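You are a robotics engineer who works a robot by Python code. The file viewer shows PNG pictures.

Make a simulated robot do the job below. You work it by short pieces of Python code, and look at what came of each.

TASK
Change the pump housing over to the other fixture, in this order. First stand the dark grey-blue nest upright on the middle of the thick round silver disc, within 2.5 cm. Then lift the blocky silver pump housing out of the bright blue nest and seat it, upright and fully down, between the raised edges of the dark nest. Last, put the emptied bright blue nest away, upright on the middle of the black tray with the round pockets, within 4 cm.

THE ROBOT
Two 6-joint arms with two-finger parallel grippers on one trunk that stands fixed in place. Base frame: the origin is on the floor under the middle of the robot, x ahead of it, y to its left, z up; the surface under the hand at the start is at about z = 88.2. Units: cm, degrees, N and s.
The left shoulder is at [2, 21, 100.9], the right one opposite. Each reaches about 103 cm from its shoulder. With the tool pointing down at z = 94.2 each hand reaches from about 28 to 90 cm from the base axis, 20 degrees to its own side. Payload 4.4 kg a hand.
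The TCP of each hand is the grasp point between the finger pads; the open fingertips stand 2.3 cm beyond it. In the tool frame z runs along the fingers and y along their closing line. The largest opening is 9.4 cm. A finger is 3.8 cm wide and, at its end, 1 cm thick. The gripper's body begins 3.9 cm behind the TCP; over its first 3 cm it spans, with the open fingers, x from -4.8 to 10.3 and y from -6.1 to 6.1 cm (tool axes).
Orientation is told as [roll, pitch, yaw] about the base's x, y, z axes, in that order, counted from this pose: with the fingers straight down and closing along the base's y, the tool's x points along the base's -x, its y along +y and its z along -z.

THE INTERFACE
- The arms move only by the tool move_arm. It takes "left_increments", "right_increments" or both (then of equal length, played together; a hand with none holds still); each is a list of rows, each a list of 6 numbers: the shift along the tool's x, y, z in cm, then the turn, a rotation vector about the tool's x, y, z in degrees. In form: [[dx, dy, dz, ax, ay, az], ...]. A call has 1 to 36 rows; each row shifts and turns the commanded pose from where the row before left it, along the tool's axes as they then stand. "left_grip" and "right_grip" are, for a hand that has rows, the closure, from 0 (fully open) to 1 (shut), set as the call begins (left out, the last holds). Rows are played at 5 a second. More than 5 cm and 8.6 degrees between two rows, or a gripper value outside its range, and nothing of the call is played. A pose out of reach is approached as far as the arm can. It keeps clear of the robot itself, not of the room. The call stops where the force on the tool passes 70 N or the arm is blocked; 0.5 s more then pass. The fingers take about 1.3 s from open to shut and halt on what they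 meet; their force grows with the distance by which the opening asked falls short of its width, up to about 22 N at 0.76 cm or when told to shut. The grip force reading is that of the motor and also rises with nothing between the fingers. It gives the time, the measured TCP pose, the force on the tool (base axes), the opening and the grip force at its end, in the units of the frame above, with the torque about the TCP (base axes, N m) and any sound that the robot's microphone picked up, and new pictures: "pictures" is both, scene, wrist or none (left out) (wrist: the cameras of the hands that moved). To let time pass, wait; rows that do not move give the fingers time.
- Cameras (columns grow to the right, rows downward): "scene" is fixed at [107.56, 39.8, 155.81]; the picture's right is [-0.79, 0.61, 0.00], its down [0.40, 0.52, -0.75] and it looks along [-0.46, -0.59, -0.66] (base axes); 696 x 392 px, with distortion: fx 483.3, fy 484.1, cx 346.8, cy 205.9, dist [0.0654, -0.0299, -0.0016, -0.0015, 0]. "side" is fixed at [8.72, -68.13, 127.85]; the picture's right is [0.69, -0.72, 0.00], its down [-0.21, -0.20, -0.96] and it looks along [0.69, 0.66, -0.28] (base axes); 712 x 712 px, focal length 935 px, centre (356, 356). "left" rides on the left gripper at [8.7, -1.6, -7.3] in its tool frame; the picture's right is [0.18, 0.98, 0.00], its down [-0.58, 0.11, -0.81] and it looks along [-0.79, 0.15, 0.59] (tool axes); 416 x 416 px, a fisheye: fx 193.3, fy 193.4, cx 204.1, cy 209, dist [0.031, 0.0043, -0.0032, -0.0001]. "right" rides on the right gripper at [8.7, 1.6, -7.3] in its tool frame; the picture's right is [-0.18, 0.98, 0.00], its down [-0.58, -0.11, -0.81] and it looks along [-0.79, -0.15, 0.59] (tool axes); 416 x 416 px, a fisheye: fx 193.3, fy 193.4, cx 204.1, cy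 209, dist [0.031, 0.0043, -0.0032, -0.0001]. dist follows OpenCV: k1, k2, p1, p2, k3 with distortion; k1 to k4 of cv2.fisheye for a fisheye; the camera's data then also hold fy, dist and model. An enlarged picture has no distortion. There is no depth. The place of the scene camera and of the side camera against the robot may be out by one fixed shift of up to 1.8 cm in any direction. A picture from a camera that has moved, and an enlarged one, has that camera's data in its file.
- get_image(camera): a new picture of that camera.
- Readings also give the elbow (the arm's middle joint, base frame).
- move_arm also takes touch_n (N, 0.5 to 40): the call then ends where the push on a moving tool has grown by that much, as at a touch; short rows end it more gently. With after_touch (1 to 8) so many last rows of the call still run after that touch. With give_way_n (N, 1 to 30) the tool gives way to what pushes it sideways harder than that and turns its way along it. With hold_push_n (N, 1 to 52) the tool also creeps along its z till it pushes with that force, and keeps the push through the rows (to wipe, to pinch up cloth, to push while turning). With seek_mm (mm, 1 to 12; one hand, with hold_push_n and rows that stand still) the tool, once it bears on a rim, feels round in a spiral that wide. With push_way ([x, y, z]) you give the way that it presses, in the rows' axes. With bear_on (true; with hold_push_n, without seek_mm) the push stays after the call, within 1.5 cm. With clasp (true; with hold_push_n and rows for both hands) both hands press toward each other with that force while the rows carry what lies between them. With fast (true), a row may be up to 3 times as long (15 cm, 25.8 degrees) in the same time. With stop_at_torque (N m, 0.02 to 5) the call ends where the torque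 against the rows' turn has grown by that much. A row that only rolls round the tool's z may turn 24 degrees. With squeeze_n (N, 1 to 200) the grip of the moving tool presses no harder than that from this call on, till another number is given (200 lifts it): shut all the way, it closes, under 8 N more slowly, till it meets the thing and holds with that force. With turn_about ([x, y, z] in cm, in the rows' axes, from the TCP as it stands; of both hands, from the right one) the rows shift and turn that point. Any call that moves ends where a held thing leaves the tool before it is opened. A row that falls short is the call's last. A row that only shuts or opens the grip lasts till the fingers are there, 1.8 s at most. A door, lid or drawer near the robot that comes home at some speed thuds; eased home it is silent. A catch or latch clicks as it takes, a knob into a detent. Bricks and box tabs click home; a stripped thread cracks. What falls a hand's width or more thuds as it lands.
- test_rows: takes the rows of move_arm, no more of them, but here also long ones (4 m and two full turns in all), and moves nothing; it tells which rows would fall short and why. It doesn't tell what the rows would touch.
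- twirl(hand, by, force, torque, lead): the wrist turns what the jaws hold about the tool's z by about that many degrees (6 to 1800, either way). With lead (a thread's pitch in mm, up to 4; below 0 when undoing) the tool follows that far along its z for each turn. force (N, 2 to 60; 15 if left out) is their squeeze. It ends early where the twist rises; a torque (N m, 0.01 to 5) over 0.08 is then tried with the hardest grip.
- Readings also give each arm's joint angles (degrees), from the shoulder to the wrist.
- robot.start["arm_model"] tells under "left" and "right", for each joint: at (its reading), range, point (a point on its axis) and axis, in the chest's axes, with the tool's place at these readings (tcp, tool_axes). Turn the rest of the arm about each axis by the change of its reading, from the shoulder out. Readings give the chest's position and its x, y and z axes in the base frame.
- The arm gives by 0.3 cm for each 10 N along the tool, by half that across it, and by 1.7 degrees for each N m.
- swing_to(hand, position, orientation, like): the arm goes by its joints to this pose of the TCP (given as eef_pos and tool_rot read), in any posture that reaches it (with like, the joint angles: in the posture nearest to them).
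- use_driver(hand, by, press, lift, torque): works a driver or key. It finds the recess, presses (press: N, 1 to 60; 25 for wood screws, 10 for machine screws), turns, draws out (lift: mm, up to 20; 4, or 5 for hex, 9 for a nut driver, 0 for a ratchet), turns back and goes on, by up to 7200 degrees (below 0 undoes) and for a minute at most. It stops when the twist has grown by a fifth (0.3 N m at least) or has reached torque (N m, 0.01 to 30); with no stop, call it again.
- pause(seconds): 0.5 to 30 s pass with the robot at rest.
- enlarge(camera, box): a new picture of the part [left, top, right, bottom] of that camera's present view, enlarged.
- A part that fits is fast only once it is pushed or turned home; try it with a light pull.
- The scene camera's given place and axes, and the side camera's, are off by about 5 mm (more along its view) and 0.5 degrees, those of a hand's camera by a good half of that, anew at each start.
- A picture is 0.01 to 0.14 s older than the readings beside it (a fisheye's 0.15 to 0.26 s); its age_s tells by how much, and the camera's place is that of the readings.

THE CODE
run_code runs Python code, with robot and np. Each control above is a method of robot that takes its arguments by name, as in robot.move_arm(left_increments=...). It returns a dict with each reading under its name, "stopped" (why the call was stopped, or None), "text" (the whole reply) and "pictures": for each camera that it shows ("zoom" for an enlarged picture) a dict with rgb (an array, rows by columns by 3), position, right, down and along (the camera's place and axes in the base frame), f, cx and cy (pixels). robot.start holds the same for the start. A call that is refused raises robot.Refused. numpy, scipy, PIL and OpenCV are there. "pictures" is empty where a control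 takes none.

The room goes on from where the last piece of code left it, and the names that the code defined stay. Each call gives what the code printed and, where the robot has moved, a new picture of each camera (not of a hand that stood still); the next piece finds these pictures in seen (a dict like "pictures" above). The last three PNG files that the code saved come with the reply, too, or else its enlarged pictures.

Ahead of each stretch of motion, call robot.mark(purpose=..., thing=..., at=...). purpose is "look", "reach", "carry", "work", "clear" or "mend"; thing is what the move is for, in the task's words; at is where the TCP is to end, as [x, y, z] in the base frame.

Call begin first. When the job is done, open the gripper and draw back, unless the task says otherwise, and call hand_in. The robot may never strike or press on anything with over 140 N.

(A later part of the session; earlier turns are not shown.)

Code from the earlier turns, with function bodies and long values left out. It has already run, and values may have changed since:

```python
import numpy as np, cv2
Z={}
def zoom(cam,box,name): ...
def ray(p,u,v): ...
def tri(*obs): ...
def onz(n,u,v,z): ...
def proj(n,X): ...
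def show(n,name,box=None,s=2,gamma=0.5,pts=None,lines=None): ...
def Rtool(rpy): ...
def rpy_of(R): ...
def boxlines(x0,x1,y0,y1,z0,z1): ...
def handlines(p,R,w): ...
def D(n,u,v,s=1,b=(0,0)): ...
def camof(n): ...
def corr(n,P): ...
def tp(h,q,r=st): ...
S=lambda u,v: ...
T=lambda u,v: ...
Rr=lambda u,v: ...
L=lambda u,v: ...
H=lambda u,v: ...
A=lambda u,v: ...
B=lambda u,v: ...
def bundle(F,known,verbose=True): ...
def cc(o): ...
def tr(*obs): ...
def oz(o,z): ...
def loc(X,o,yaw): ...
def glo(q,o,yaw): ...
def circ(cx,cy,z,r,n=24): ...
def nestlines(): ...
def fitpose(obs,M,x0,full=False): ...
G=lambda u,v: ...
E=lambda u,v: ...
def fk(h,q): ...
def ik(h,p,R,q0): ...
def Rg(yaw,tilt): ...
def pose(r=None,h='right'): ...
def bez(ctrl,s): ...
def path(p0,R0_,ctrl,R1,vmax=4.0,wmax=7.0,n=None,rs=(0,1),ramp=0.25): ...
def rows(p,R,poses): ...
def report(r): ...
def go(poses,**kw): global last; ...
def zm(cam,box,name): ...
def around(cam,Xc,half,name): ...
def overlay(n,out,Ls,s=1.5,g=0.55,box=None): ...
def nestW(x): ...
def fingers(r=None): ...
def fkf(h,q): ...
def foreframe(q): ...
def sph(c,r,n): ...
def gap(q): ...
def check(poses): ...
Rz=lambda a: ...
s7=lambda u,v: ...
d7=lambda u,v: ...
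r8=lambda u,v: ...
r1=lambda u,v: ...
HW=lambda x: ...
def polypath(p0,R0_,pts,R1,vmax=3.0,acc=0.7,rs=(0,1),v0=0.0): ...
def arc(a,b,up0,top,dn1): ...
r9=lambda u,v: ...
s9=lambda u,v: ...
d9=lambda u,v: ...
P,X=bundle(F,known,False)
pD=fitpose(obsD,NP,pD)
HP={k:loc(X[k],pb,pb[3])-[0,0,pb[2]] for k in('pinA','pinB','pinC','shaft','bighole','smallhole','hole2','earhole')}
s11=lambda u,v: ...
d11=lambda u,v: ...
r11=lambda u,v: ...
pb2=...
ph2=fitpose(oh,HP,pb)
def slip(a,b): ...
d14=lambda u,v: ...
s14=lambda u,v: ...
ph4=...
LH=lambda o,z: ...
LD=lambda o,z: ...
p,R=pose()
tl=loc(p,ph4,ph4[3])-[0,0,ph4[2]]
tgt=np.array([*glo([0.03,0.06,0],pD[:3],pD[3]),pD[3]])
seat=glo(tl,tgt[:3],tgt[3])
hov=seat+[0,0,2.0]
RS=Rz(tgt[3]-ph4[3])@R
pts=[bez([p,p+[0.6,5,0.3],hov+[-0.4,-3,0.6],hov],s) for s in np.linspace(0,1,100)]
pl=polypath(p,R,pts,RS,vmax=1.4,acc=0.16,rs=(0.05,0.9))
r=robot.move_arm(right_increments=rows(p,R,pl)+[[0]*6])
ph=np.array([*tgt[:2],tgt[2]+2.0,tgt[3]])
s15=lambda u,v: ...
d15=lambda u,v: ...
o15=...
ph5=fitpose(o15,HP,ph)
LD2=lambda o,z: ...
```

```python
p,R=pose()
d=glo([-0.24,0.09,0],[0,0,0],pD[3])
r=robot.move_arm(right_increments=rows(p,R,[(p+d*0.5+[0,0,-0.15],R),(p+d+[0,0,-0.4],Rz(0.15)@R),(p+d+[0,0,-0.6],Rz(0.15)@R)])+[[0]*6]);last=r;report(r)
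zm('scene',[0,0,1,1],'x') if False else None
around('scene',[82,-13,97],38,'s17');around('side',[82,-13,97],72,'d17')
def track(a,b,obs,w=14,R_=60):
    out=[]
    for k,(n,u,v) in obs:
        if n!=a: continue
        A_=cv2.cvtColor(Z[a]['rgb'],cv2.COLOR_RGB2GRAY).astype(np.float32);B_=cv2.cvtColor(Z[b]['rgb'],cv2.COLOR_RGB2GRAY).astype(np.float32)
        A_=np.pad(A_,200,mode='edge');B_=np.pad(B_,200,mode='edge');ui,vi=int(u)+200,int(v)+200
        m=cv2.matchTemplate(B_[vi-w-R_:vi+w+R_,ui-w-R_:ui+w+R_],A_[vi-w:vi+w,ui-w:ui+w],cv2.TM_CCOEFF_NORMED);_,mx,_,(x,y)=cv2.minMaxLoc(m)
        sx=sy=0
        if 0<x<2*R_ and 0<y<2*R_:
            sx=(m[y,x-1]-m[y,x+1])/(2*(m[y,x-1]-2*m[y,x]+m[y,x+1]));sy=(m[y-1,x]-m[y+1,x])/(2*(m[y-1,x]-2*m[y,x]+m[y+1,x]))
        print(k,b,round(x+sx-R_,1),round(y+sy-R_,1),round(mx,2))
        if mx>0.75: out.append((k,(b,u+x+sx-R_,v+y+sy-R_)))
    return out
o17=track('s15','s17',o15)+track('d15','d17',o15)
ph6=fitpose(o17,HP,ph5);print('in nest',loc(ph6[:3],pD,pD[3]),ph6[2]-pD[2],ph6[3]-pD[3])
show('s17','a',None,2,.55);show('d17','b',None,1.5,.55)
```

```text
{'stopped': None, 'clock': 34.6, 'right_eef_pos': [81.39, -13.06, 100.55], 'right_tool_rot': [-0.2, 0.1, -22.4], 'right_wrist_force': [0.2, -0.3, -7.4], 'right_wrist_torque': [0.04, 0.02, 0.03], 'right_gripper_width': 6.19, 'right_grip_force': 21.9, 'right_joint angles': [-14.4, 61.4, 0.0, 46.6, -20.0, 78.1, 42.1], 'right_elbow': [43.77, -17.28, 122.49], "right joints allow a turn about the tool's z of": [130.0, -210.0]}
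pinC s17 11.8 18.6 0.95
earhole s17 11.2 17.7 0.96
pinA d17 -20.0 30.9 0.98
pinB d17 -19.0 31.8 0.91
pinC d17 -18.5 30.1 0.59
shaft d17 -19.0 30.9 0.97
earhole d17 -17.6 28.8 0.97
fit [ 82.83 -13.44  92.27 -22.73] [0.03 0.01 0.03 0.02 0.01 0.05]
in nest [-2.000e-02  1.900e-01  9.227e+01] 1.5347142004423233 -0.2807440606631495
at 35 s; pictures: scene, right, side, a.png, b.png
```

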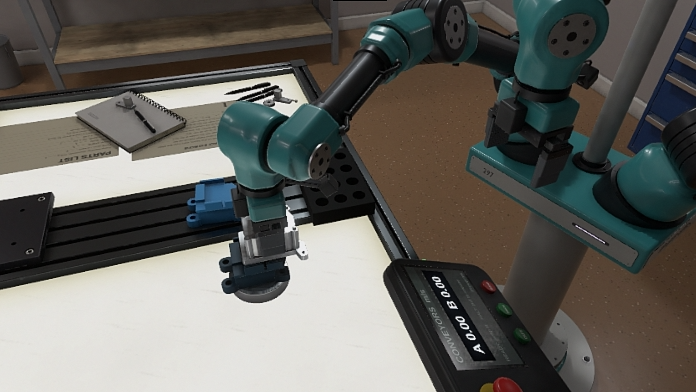

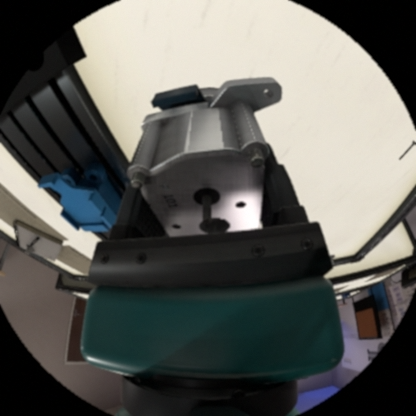

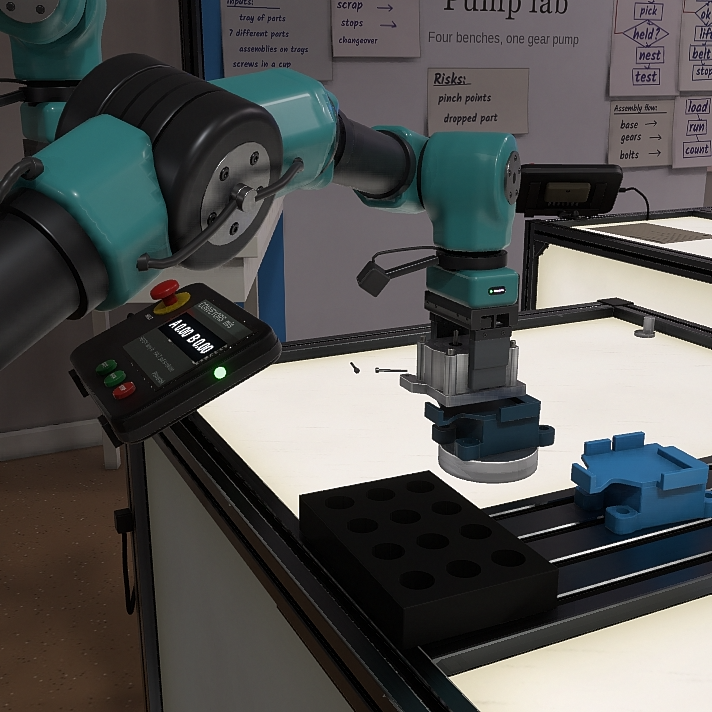

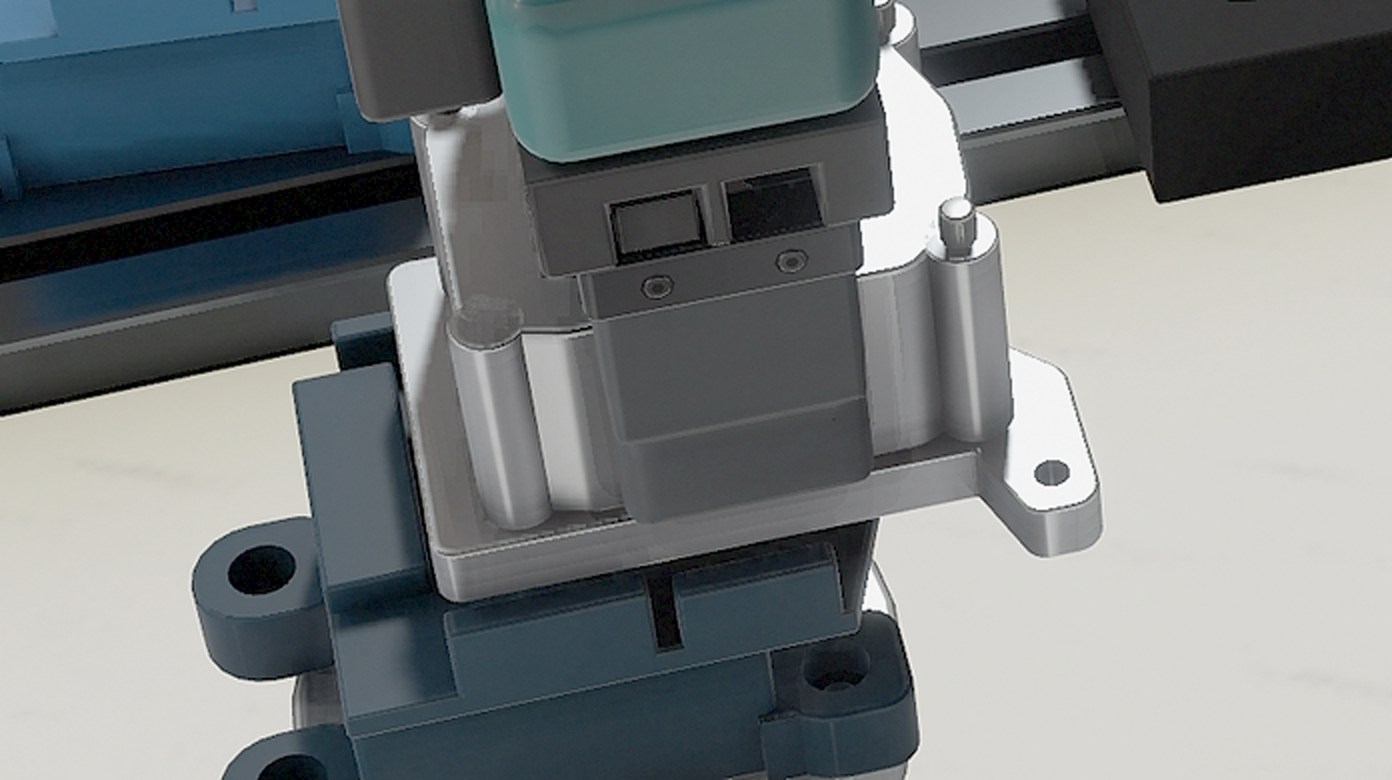

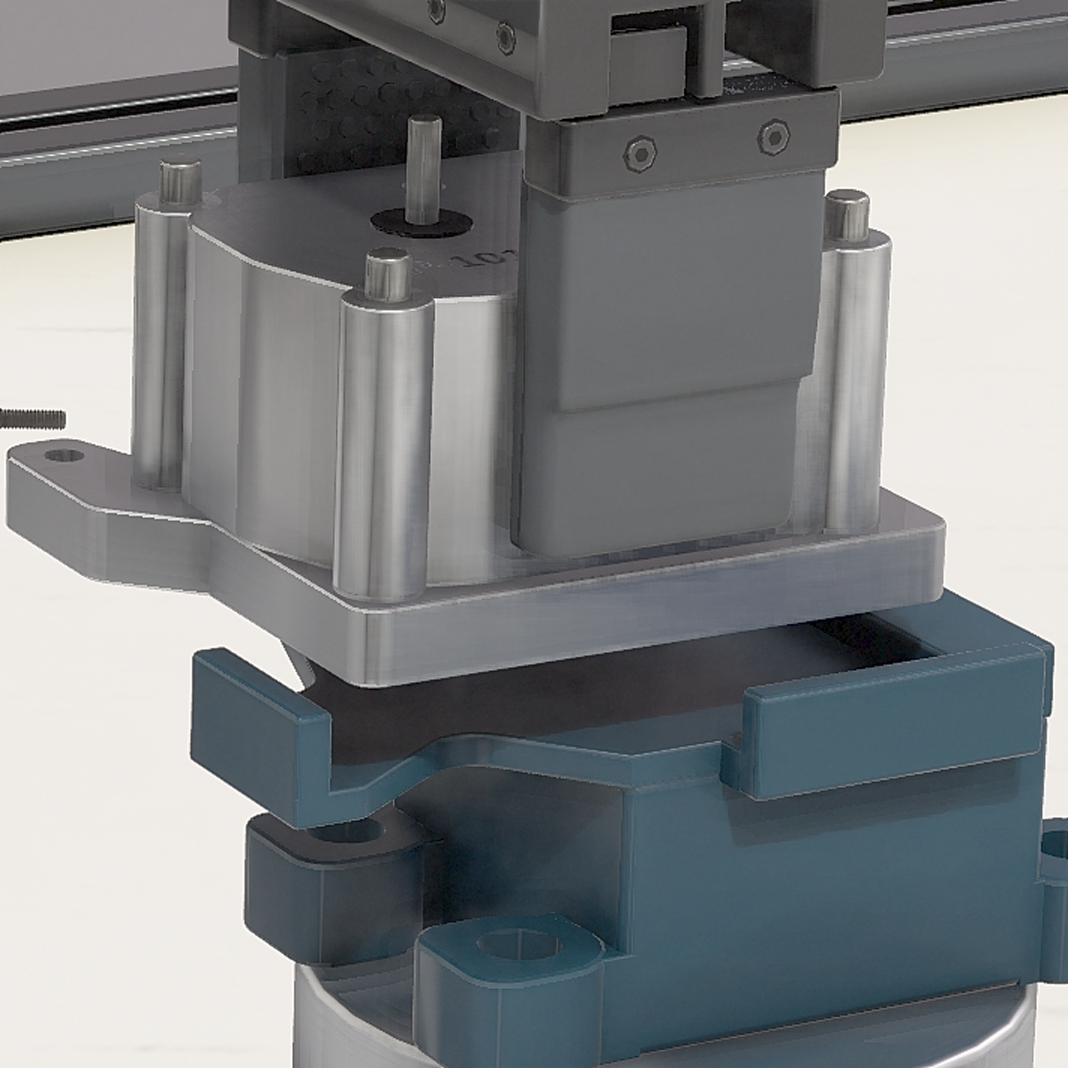

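```python
p,R=pose()
d=glo([0.03,-0.12,0],[0,0,0],pD[3])
pl=[(p+d+[0,0,-0.04],R)]+[(p+d+[0,0,-0.04-0.17*i],R) for i in range(1,13)]
r=robot.move_arm(right_increments=rows(p,R,pl),touch_n=4);last=r;report(r)
around('scene',[82,-13,97],38,'s18');around('side',[82,-13,97],72,'d18')
o18=track('s17','s18',o17,R_=90)+track('d17','d18',o17,R_=90)
ph7=fitpose(o18,HP,ph6);print('in nest',loc(ph7[:3],pD,pD[3]),ph7[2]-pD[2],ph7[3]-pD[3])
overlay('s18','a',nestW(pD),2);show('d18','b',None,1.5,.55)
```

```text
{'stopped': "stopped in row 6 (right hand): the force on the tool changed by as much as was asked; the commanded pose now lies on the row's line, as far along as the tool got", 'clock': 36.3, 'right_eef_pos': [81.31, -13.16, 100.09], 'right_tool_rot': [-0.2, 0.1, -22.4], 'right_wrist_force': [0.2, -0.3, -7.3], 'right_wrist_torque': [-0.01, -0.04, -0.03], 'right_gripper_width': 6.19, 'right_grip_force': 22.1, 'right_joint angles': [-14.2, 61.4, 0.0, 47.2, -20.0, 77.5, 42.2], 'right_elbow': [43.73, -17.43, 122.13], "right joints allow a turn about the tool's z of": [130.0, -210.0]}
pinC s18 0.9 8.2 0.9
earhole s18 0.8 7.4 0.96
pinA d18 0.5 21.2 0.97
pinB d18 0.8 22.0 0.97
shaft d18 0.8 21.3 0.93
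earhole d18 0.5 20.2 0.97
fit [ 82.8  -13.5   91.85 -22.68] [0.03 0.   0.03 0.02 0.01 0.05]
in nest [-3.000e-02  1.200e-01  9.185e+01] 1.1110551070307793 -0.22957601465222055
at 36 s; pictures: scene, right, side, a.png, b.png
```

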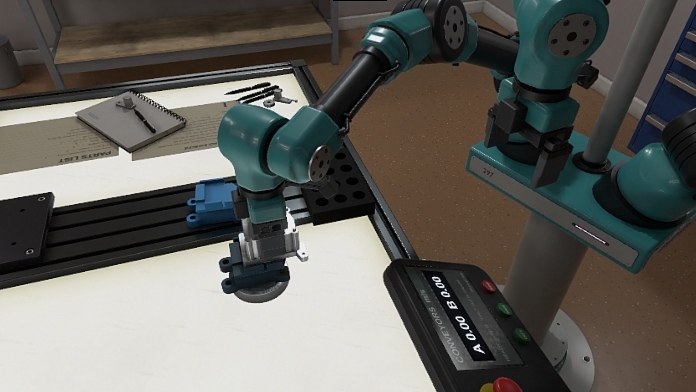

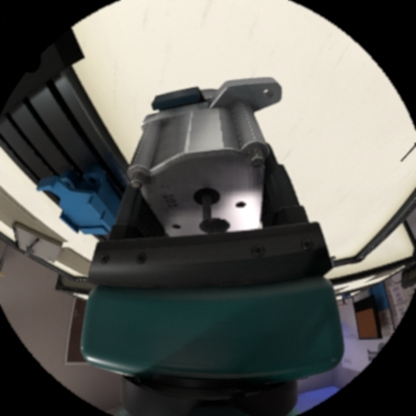

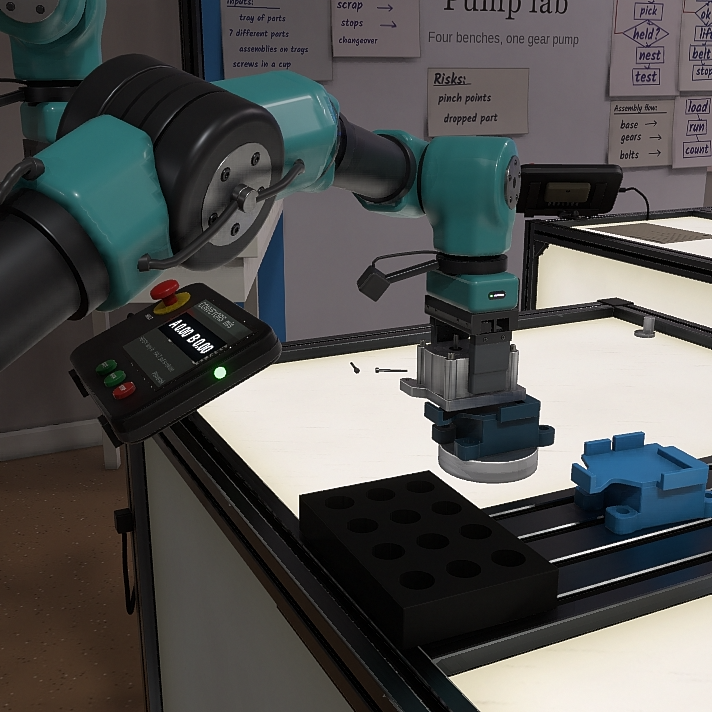

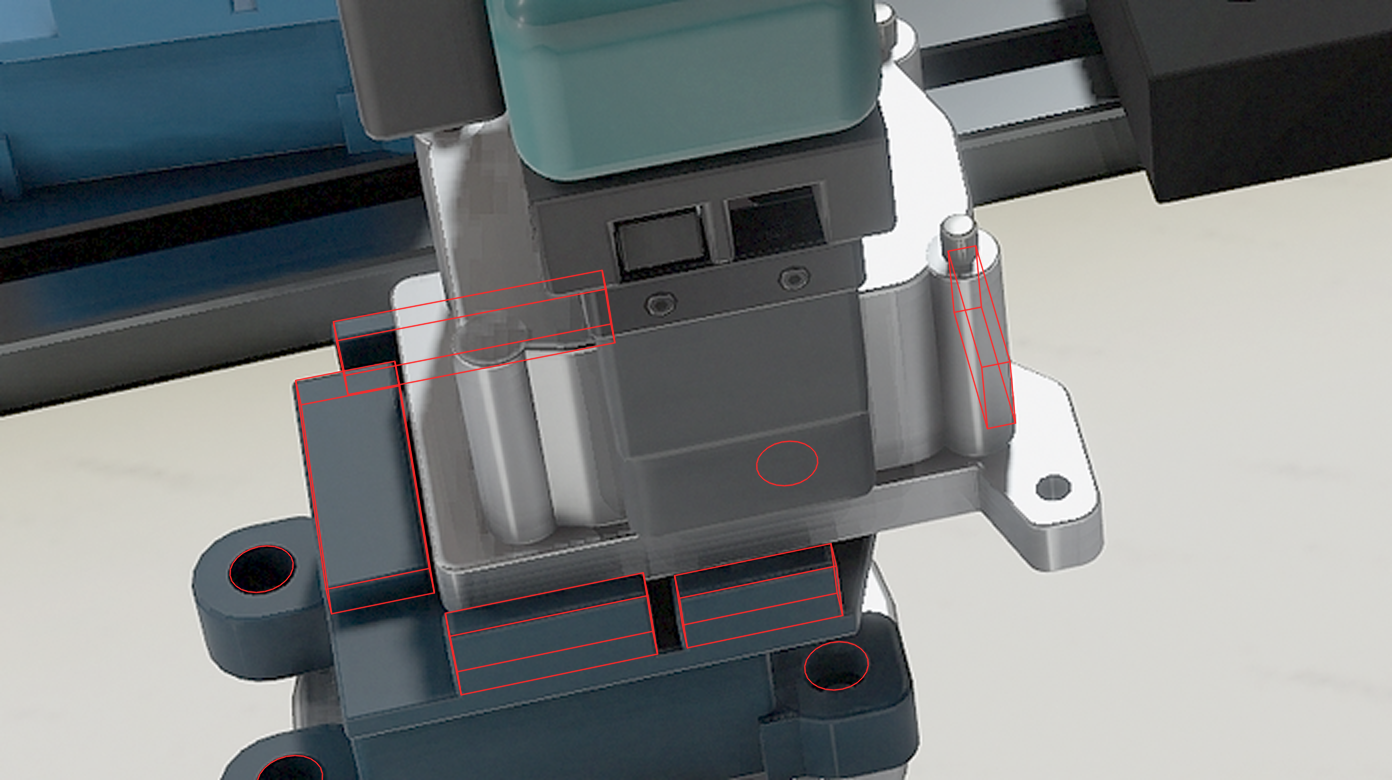

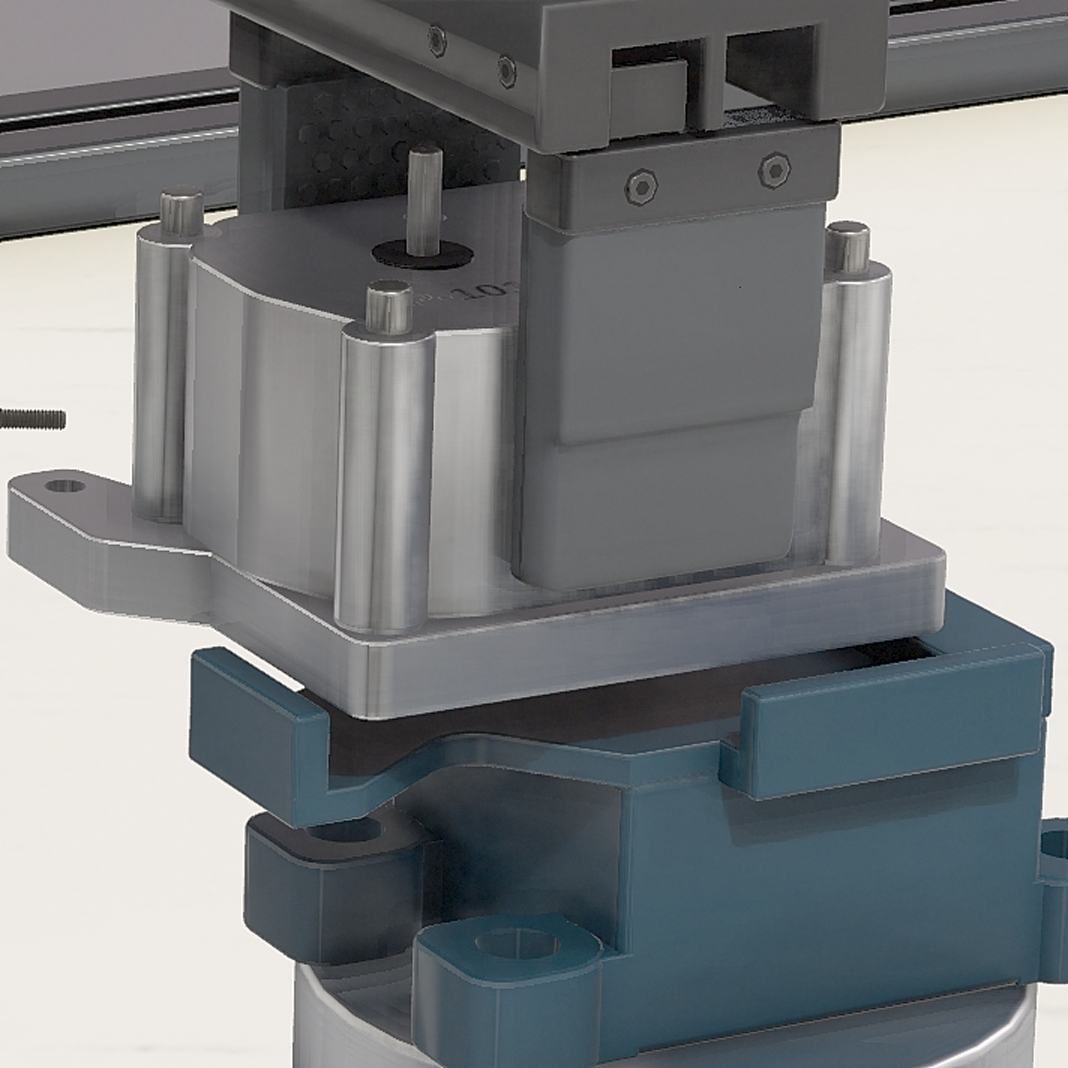

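```python
p,R=pose()
d=glo([0.08,-0.10,0],[0,0,0],pD[3])
pl=[(p+d,R),(p+d+[0,0,-0.05],R)]+[(p+d+[0,0,-0.05-0.16*i],R) for i in range(1,11)]
r=robot.move_arm(right_increments=rows(p,R,pl),touch_n=5);last=r;report(r)
around('scene',[82,-13,97],38,'s19');around('side',[82,-13,97],72,'d19')
o19=track('s18','s19',o18,R_=90)+track('d18','d19',o18,R_=90)
ph8=fitpose(o19,HP,ph7);print('in nest',loc(ph8[:3],pD,pD[3]),ph8[2]-pD[2],ph8[3]-pD[3])
overlay('s19','a',nestW(pD),2);show('d19','b',None,1.5,.55)
```

```text
{'stopped': "stopped in row 6 (right hand): the force on the tool changed by as much as was asked; the commanded pose now lies on the row's line, as far along as the tool got", 'clock': 38.1, 'right_eef_pos': [81.28, -13.36, 99.97], 'right_tool_rot': [-0.3, -0.1, -22.4], 'right_wrist_force': [0.6, 0.0, -6.1], 'right_wrist_torque': [-0.05, -0.01, -0.01], 'right_gripper_width': 6.19, 'right_grip_force': 21.8, 'right_joint angles': [-14.0, 61.1, 0.0, 48.0, -20.2, 76.9, 42.2], 'right_elbow': [43.45, -17.55, 122.27], "right joints allow a turn about the tool's z of": [130.0, -210.0]}
pinC s19 -2.9 0.2 0.97
earhole s19 -3.5 -0.2 0.96
pinA d19 9.0 13.6 0.95
pinB d19 9.0 15.0 0.99
shaft d19 8.3 14.1 0.93
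earhole d19 8.3 14.3 0.96
fit [ 82.76 -13.76  91.61 -22.68] [0.03 0.01 0.02 0.01 0.01 0.04]
in nest [ 3.000e-02 -1.400e-01  9.161e+01] 0.8735021923432953 -0.22694986592620836
at 38 s; pictures: scene, side, a.png, b.png
```

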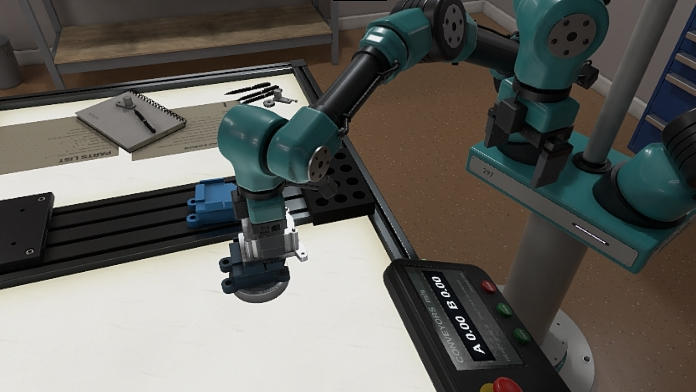

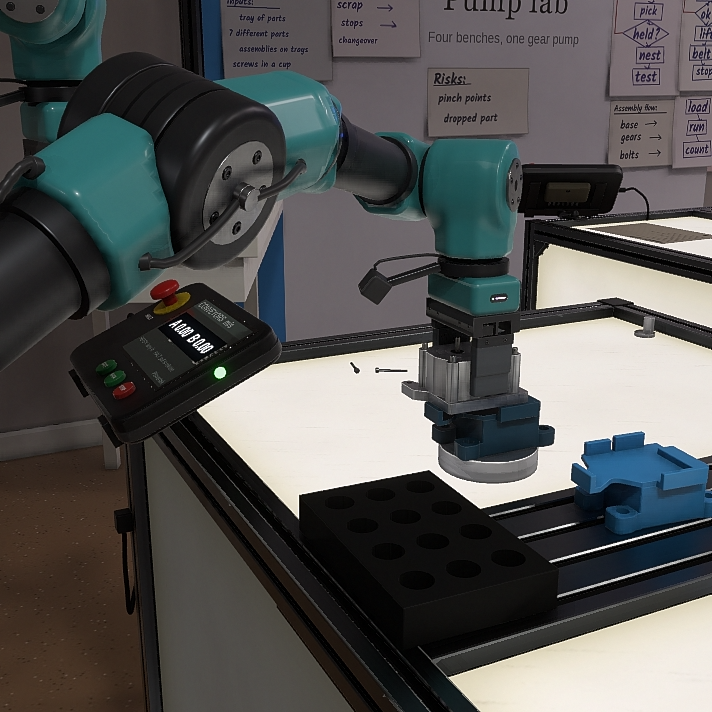

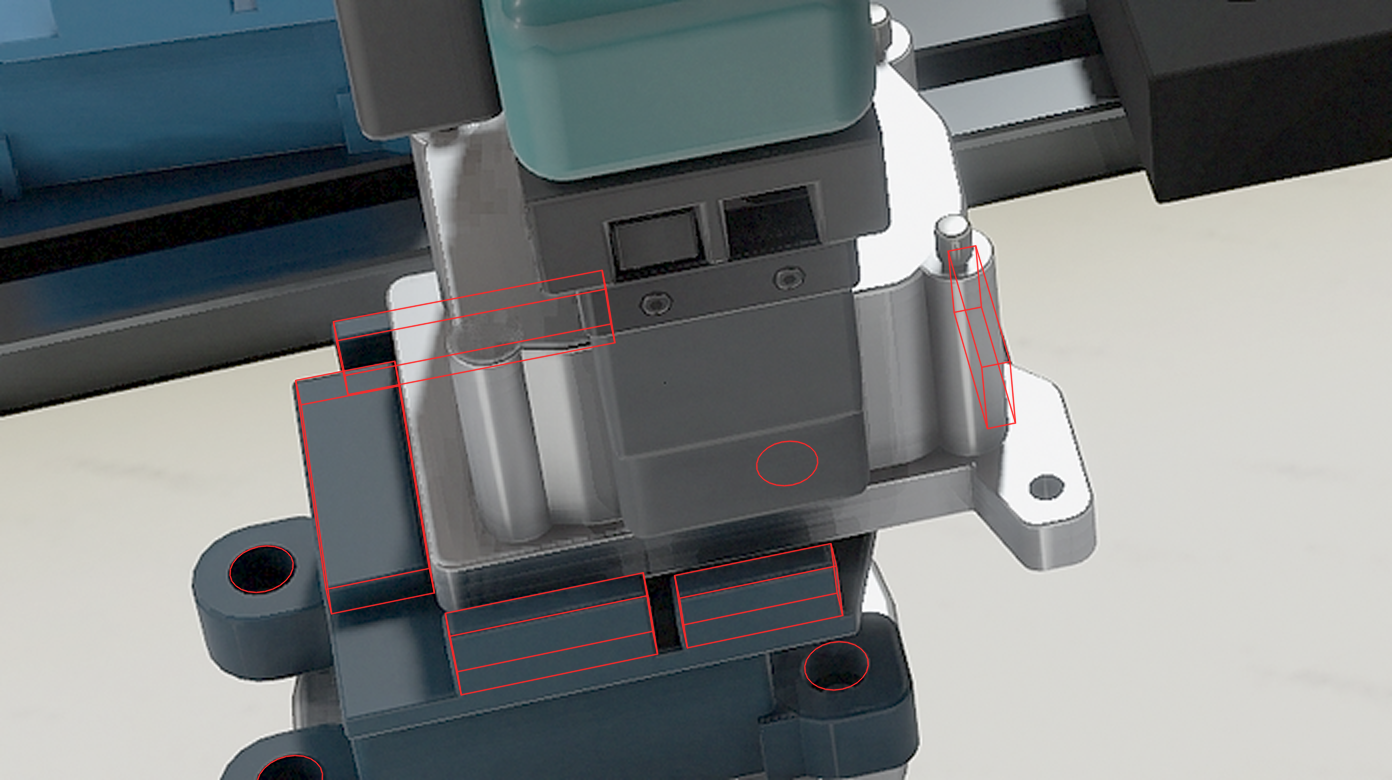

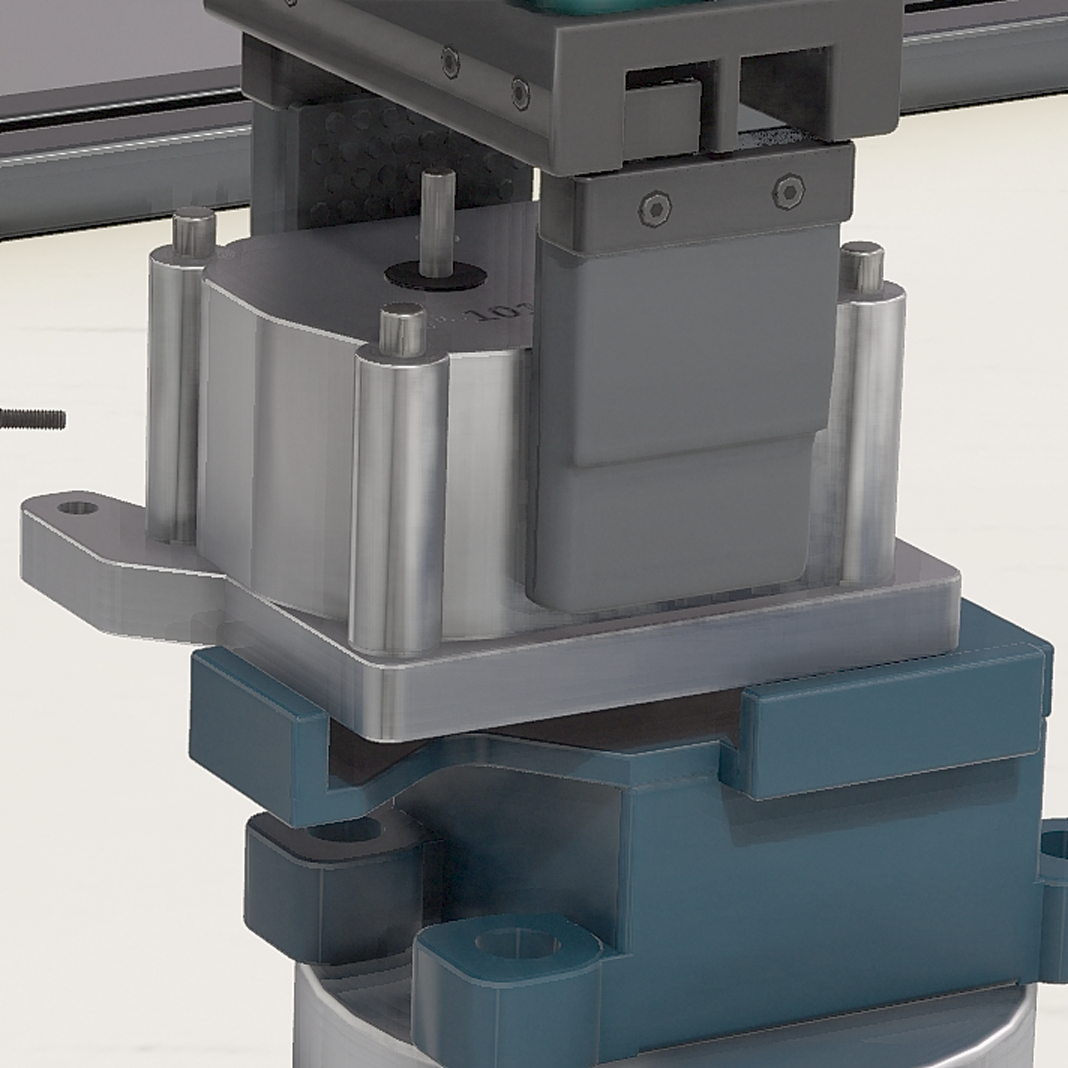

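```python
p,R=pose()
d=glo([0.0,0.19,0],[0,0,0],pD[3])
pl=[(p+d+[0,0,0.03],R),(p+d+[0,0,0.0],R)]+[(p+d+[0,0,-0.15*i],R) for i in range(1,11)]
r=robot.move_arm(right_increments=rows(p,R,pl),touch_n=6);last=r;report(r)
around('scene',[82,-13,97],38,'s20');around('side',[82,-13,97],72,'d20')
o20=track('s19','s20',o19,R_=90)+track('d19','d20',o19,R_=90)
ph9=fitpose(o20,HP,ph8);print('in nest',loc(ph9[:3],pD,pD[3]),ph9[2]-pD[2],ph9[3]-pD[3])
overlay('s20','a',nestW(pD),2);show('d20','b',None,1.5,.55)
```

```text
{'stopped': "stopped in row 11 (right hand): the force on the tool changed by as much as was asked; the commanded pose now lies on the row's line, as far along as the tool got", 'clock': 40.8, 'right_eef_pos': [81.4, -12.87, 99.02], 'right_tool_rot': [-0.1, 0.0, -22.5], 'right_wrist_force': [0.0, 0.6, -5.7], 'right_wrist_torque': [0.03, -0.09, 0.02], 'right_gripper_width': 6.19, 'right_grip_force': 22.0, 'right_joint angles': [-14.0, 61.8, 0.0, 48.1, -20.1, 76.1, 42.4], 'right_elbow': [43.95, -17.48, 121.82], "right joints allow a turn about the tool's z of": [130.0, -210.0]}
pinC s20 4.1 28.1 0.88
earhole s20 3.9 27.1 0.99
pinA d20 -12.2 38.0 0.99
pinB d20 -10.2 39.0 0.96
shaft d20 -10.1 37.9 0.95
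earhole d20 -8.6 33.9 0.99
fit [ 82.9  -13.42  90.72 -22.71] [0.03 0.01 0.03 0.01 0.   0.05]
in nest [3.000e-02 2.300e-01 9.072e+01] -0.011528478879711201 -0.25456488401107435
at 41 s; pictures: scene, right, side, a.png, b.png
```

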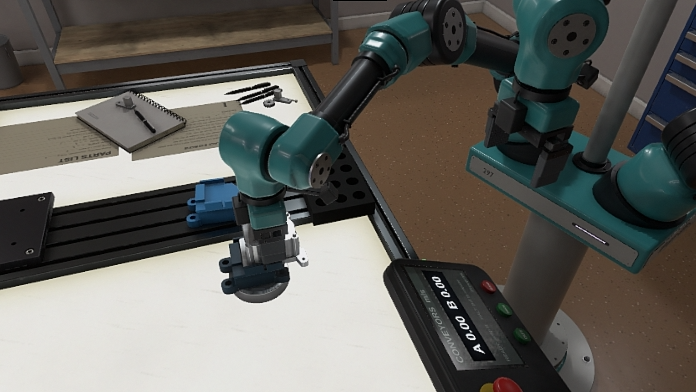

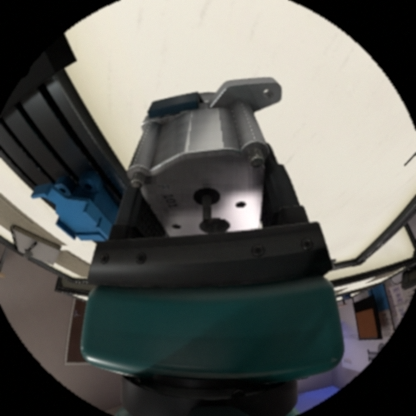

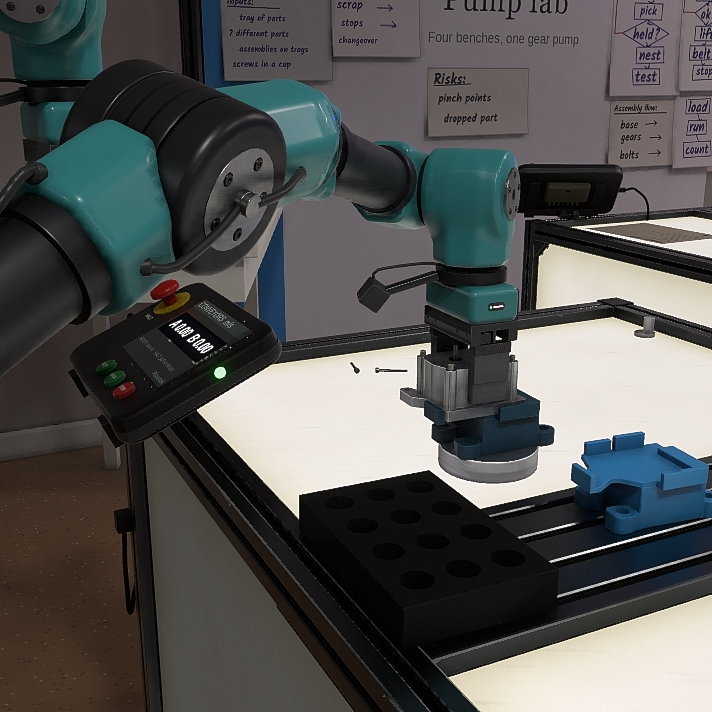

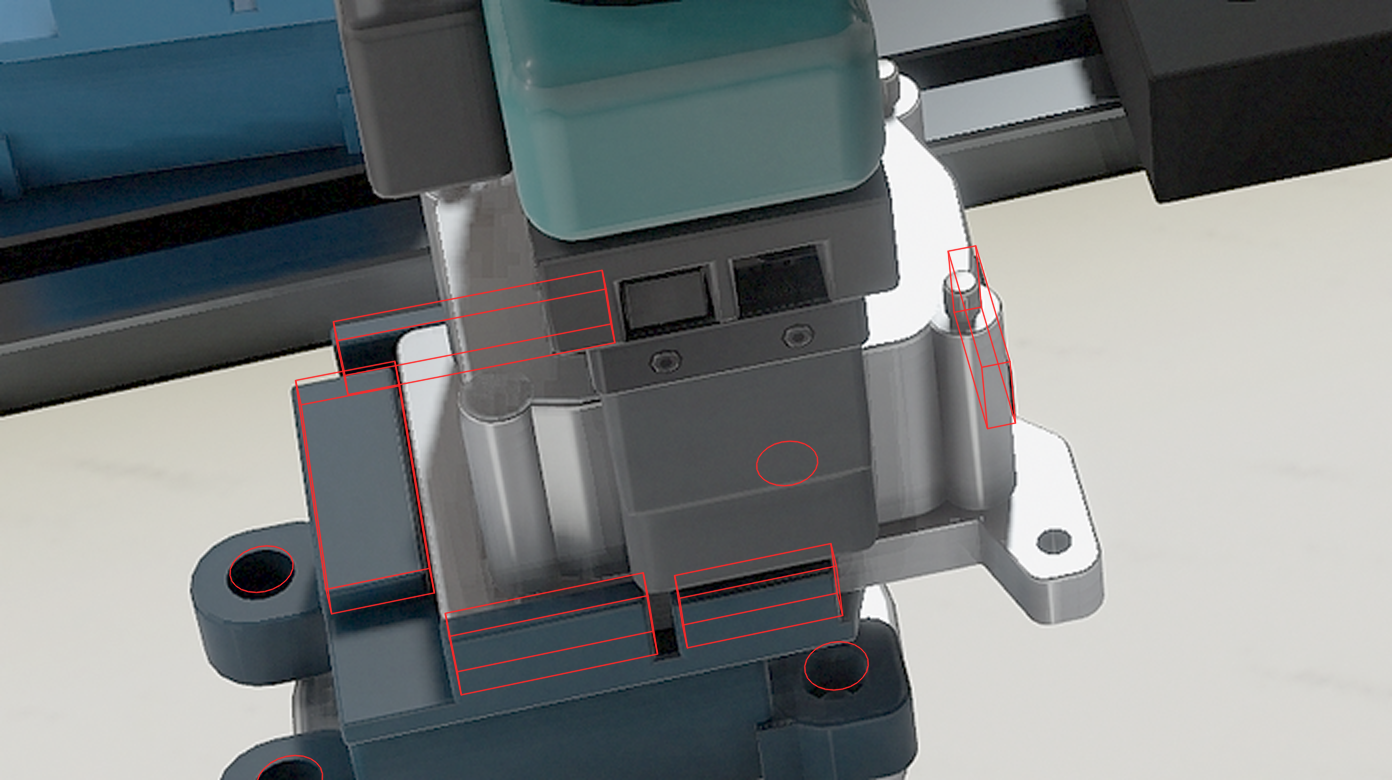

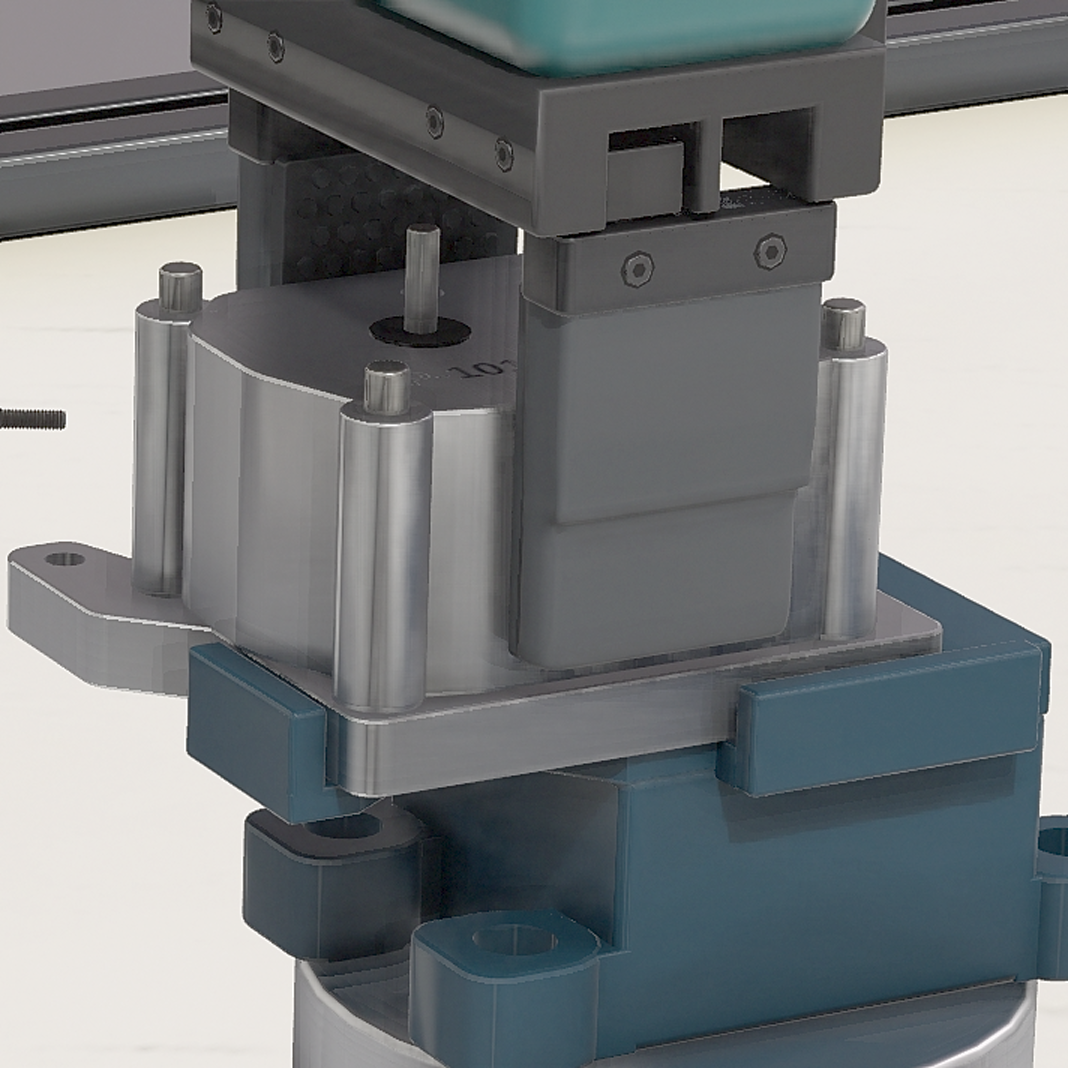

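```python
r=robot.move_arm(right_increments=[[0,0,0.12,0,0,0],[0,0,0.1,0,0,0],[0]*6,[0]*6]);last=r;report(r)
around('side',[80,-32,93],86,'d21');around('scene',[81,-32,93],36,'s21')
overlay('d21','a',nestW(pb2));overlay('s21','b',nestW(pb2),2)
```

```text
{'stopped': None, 'clock': 41.7, 'right_eef_pos': [81.32, -13.04, 98.95], 'right_tool_rot': [-0.1, -0.1, -22.5], 'right_wrist_force': [1.7, -1.5, -0.2], 'right_mean force': [1.29, -0.18, -1.41], 'right_wrist_torque': [0.09, -0.07, -0.01], 'right_gripper_width': 6.19, 'right_grip_force': 22.1, 'right_joint angles': [-14.0, 61.5, 0.0, 48.6, -20.2, 75.8, 42.5], 'right_elbow': [43.89, -17.56, 121.7], "right joints allow a turn about the tool's z of": [130.0, -210.0]}
at 42 s; pictures: scene, side, a.png, b.png
```

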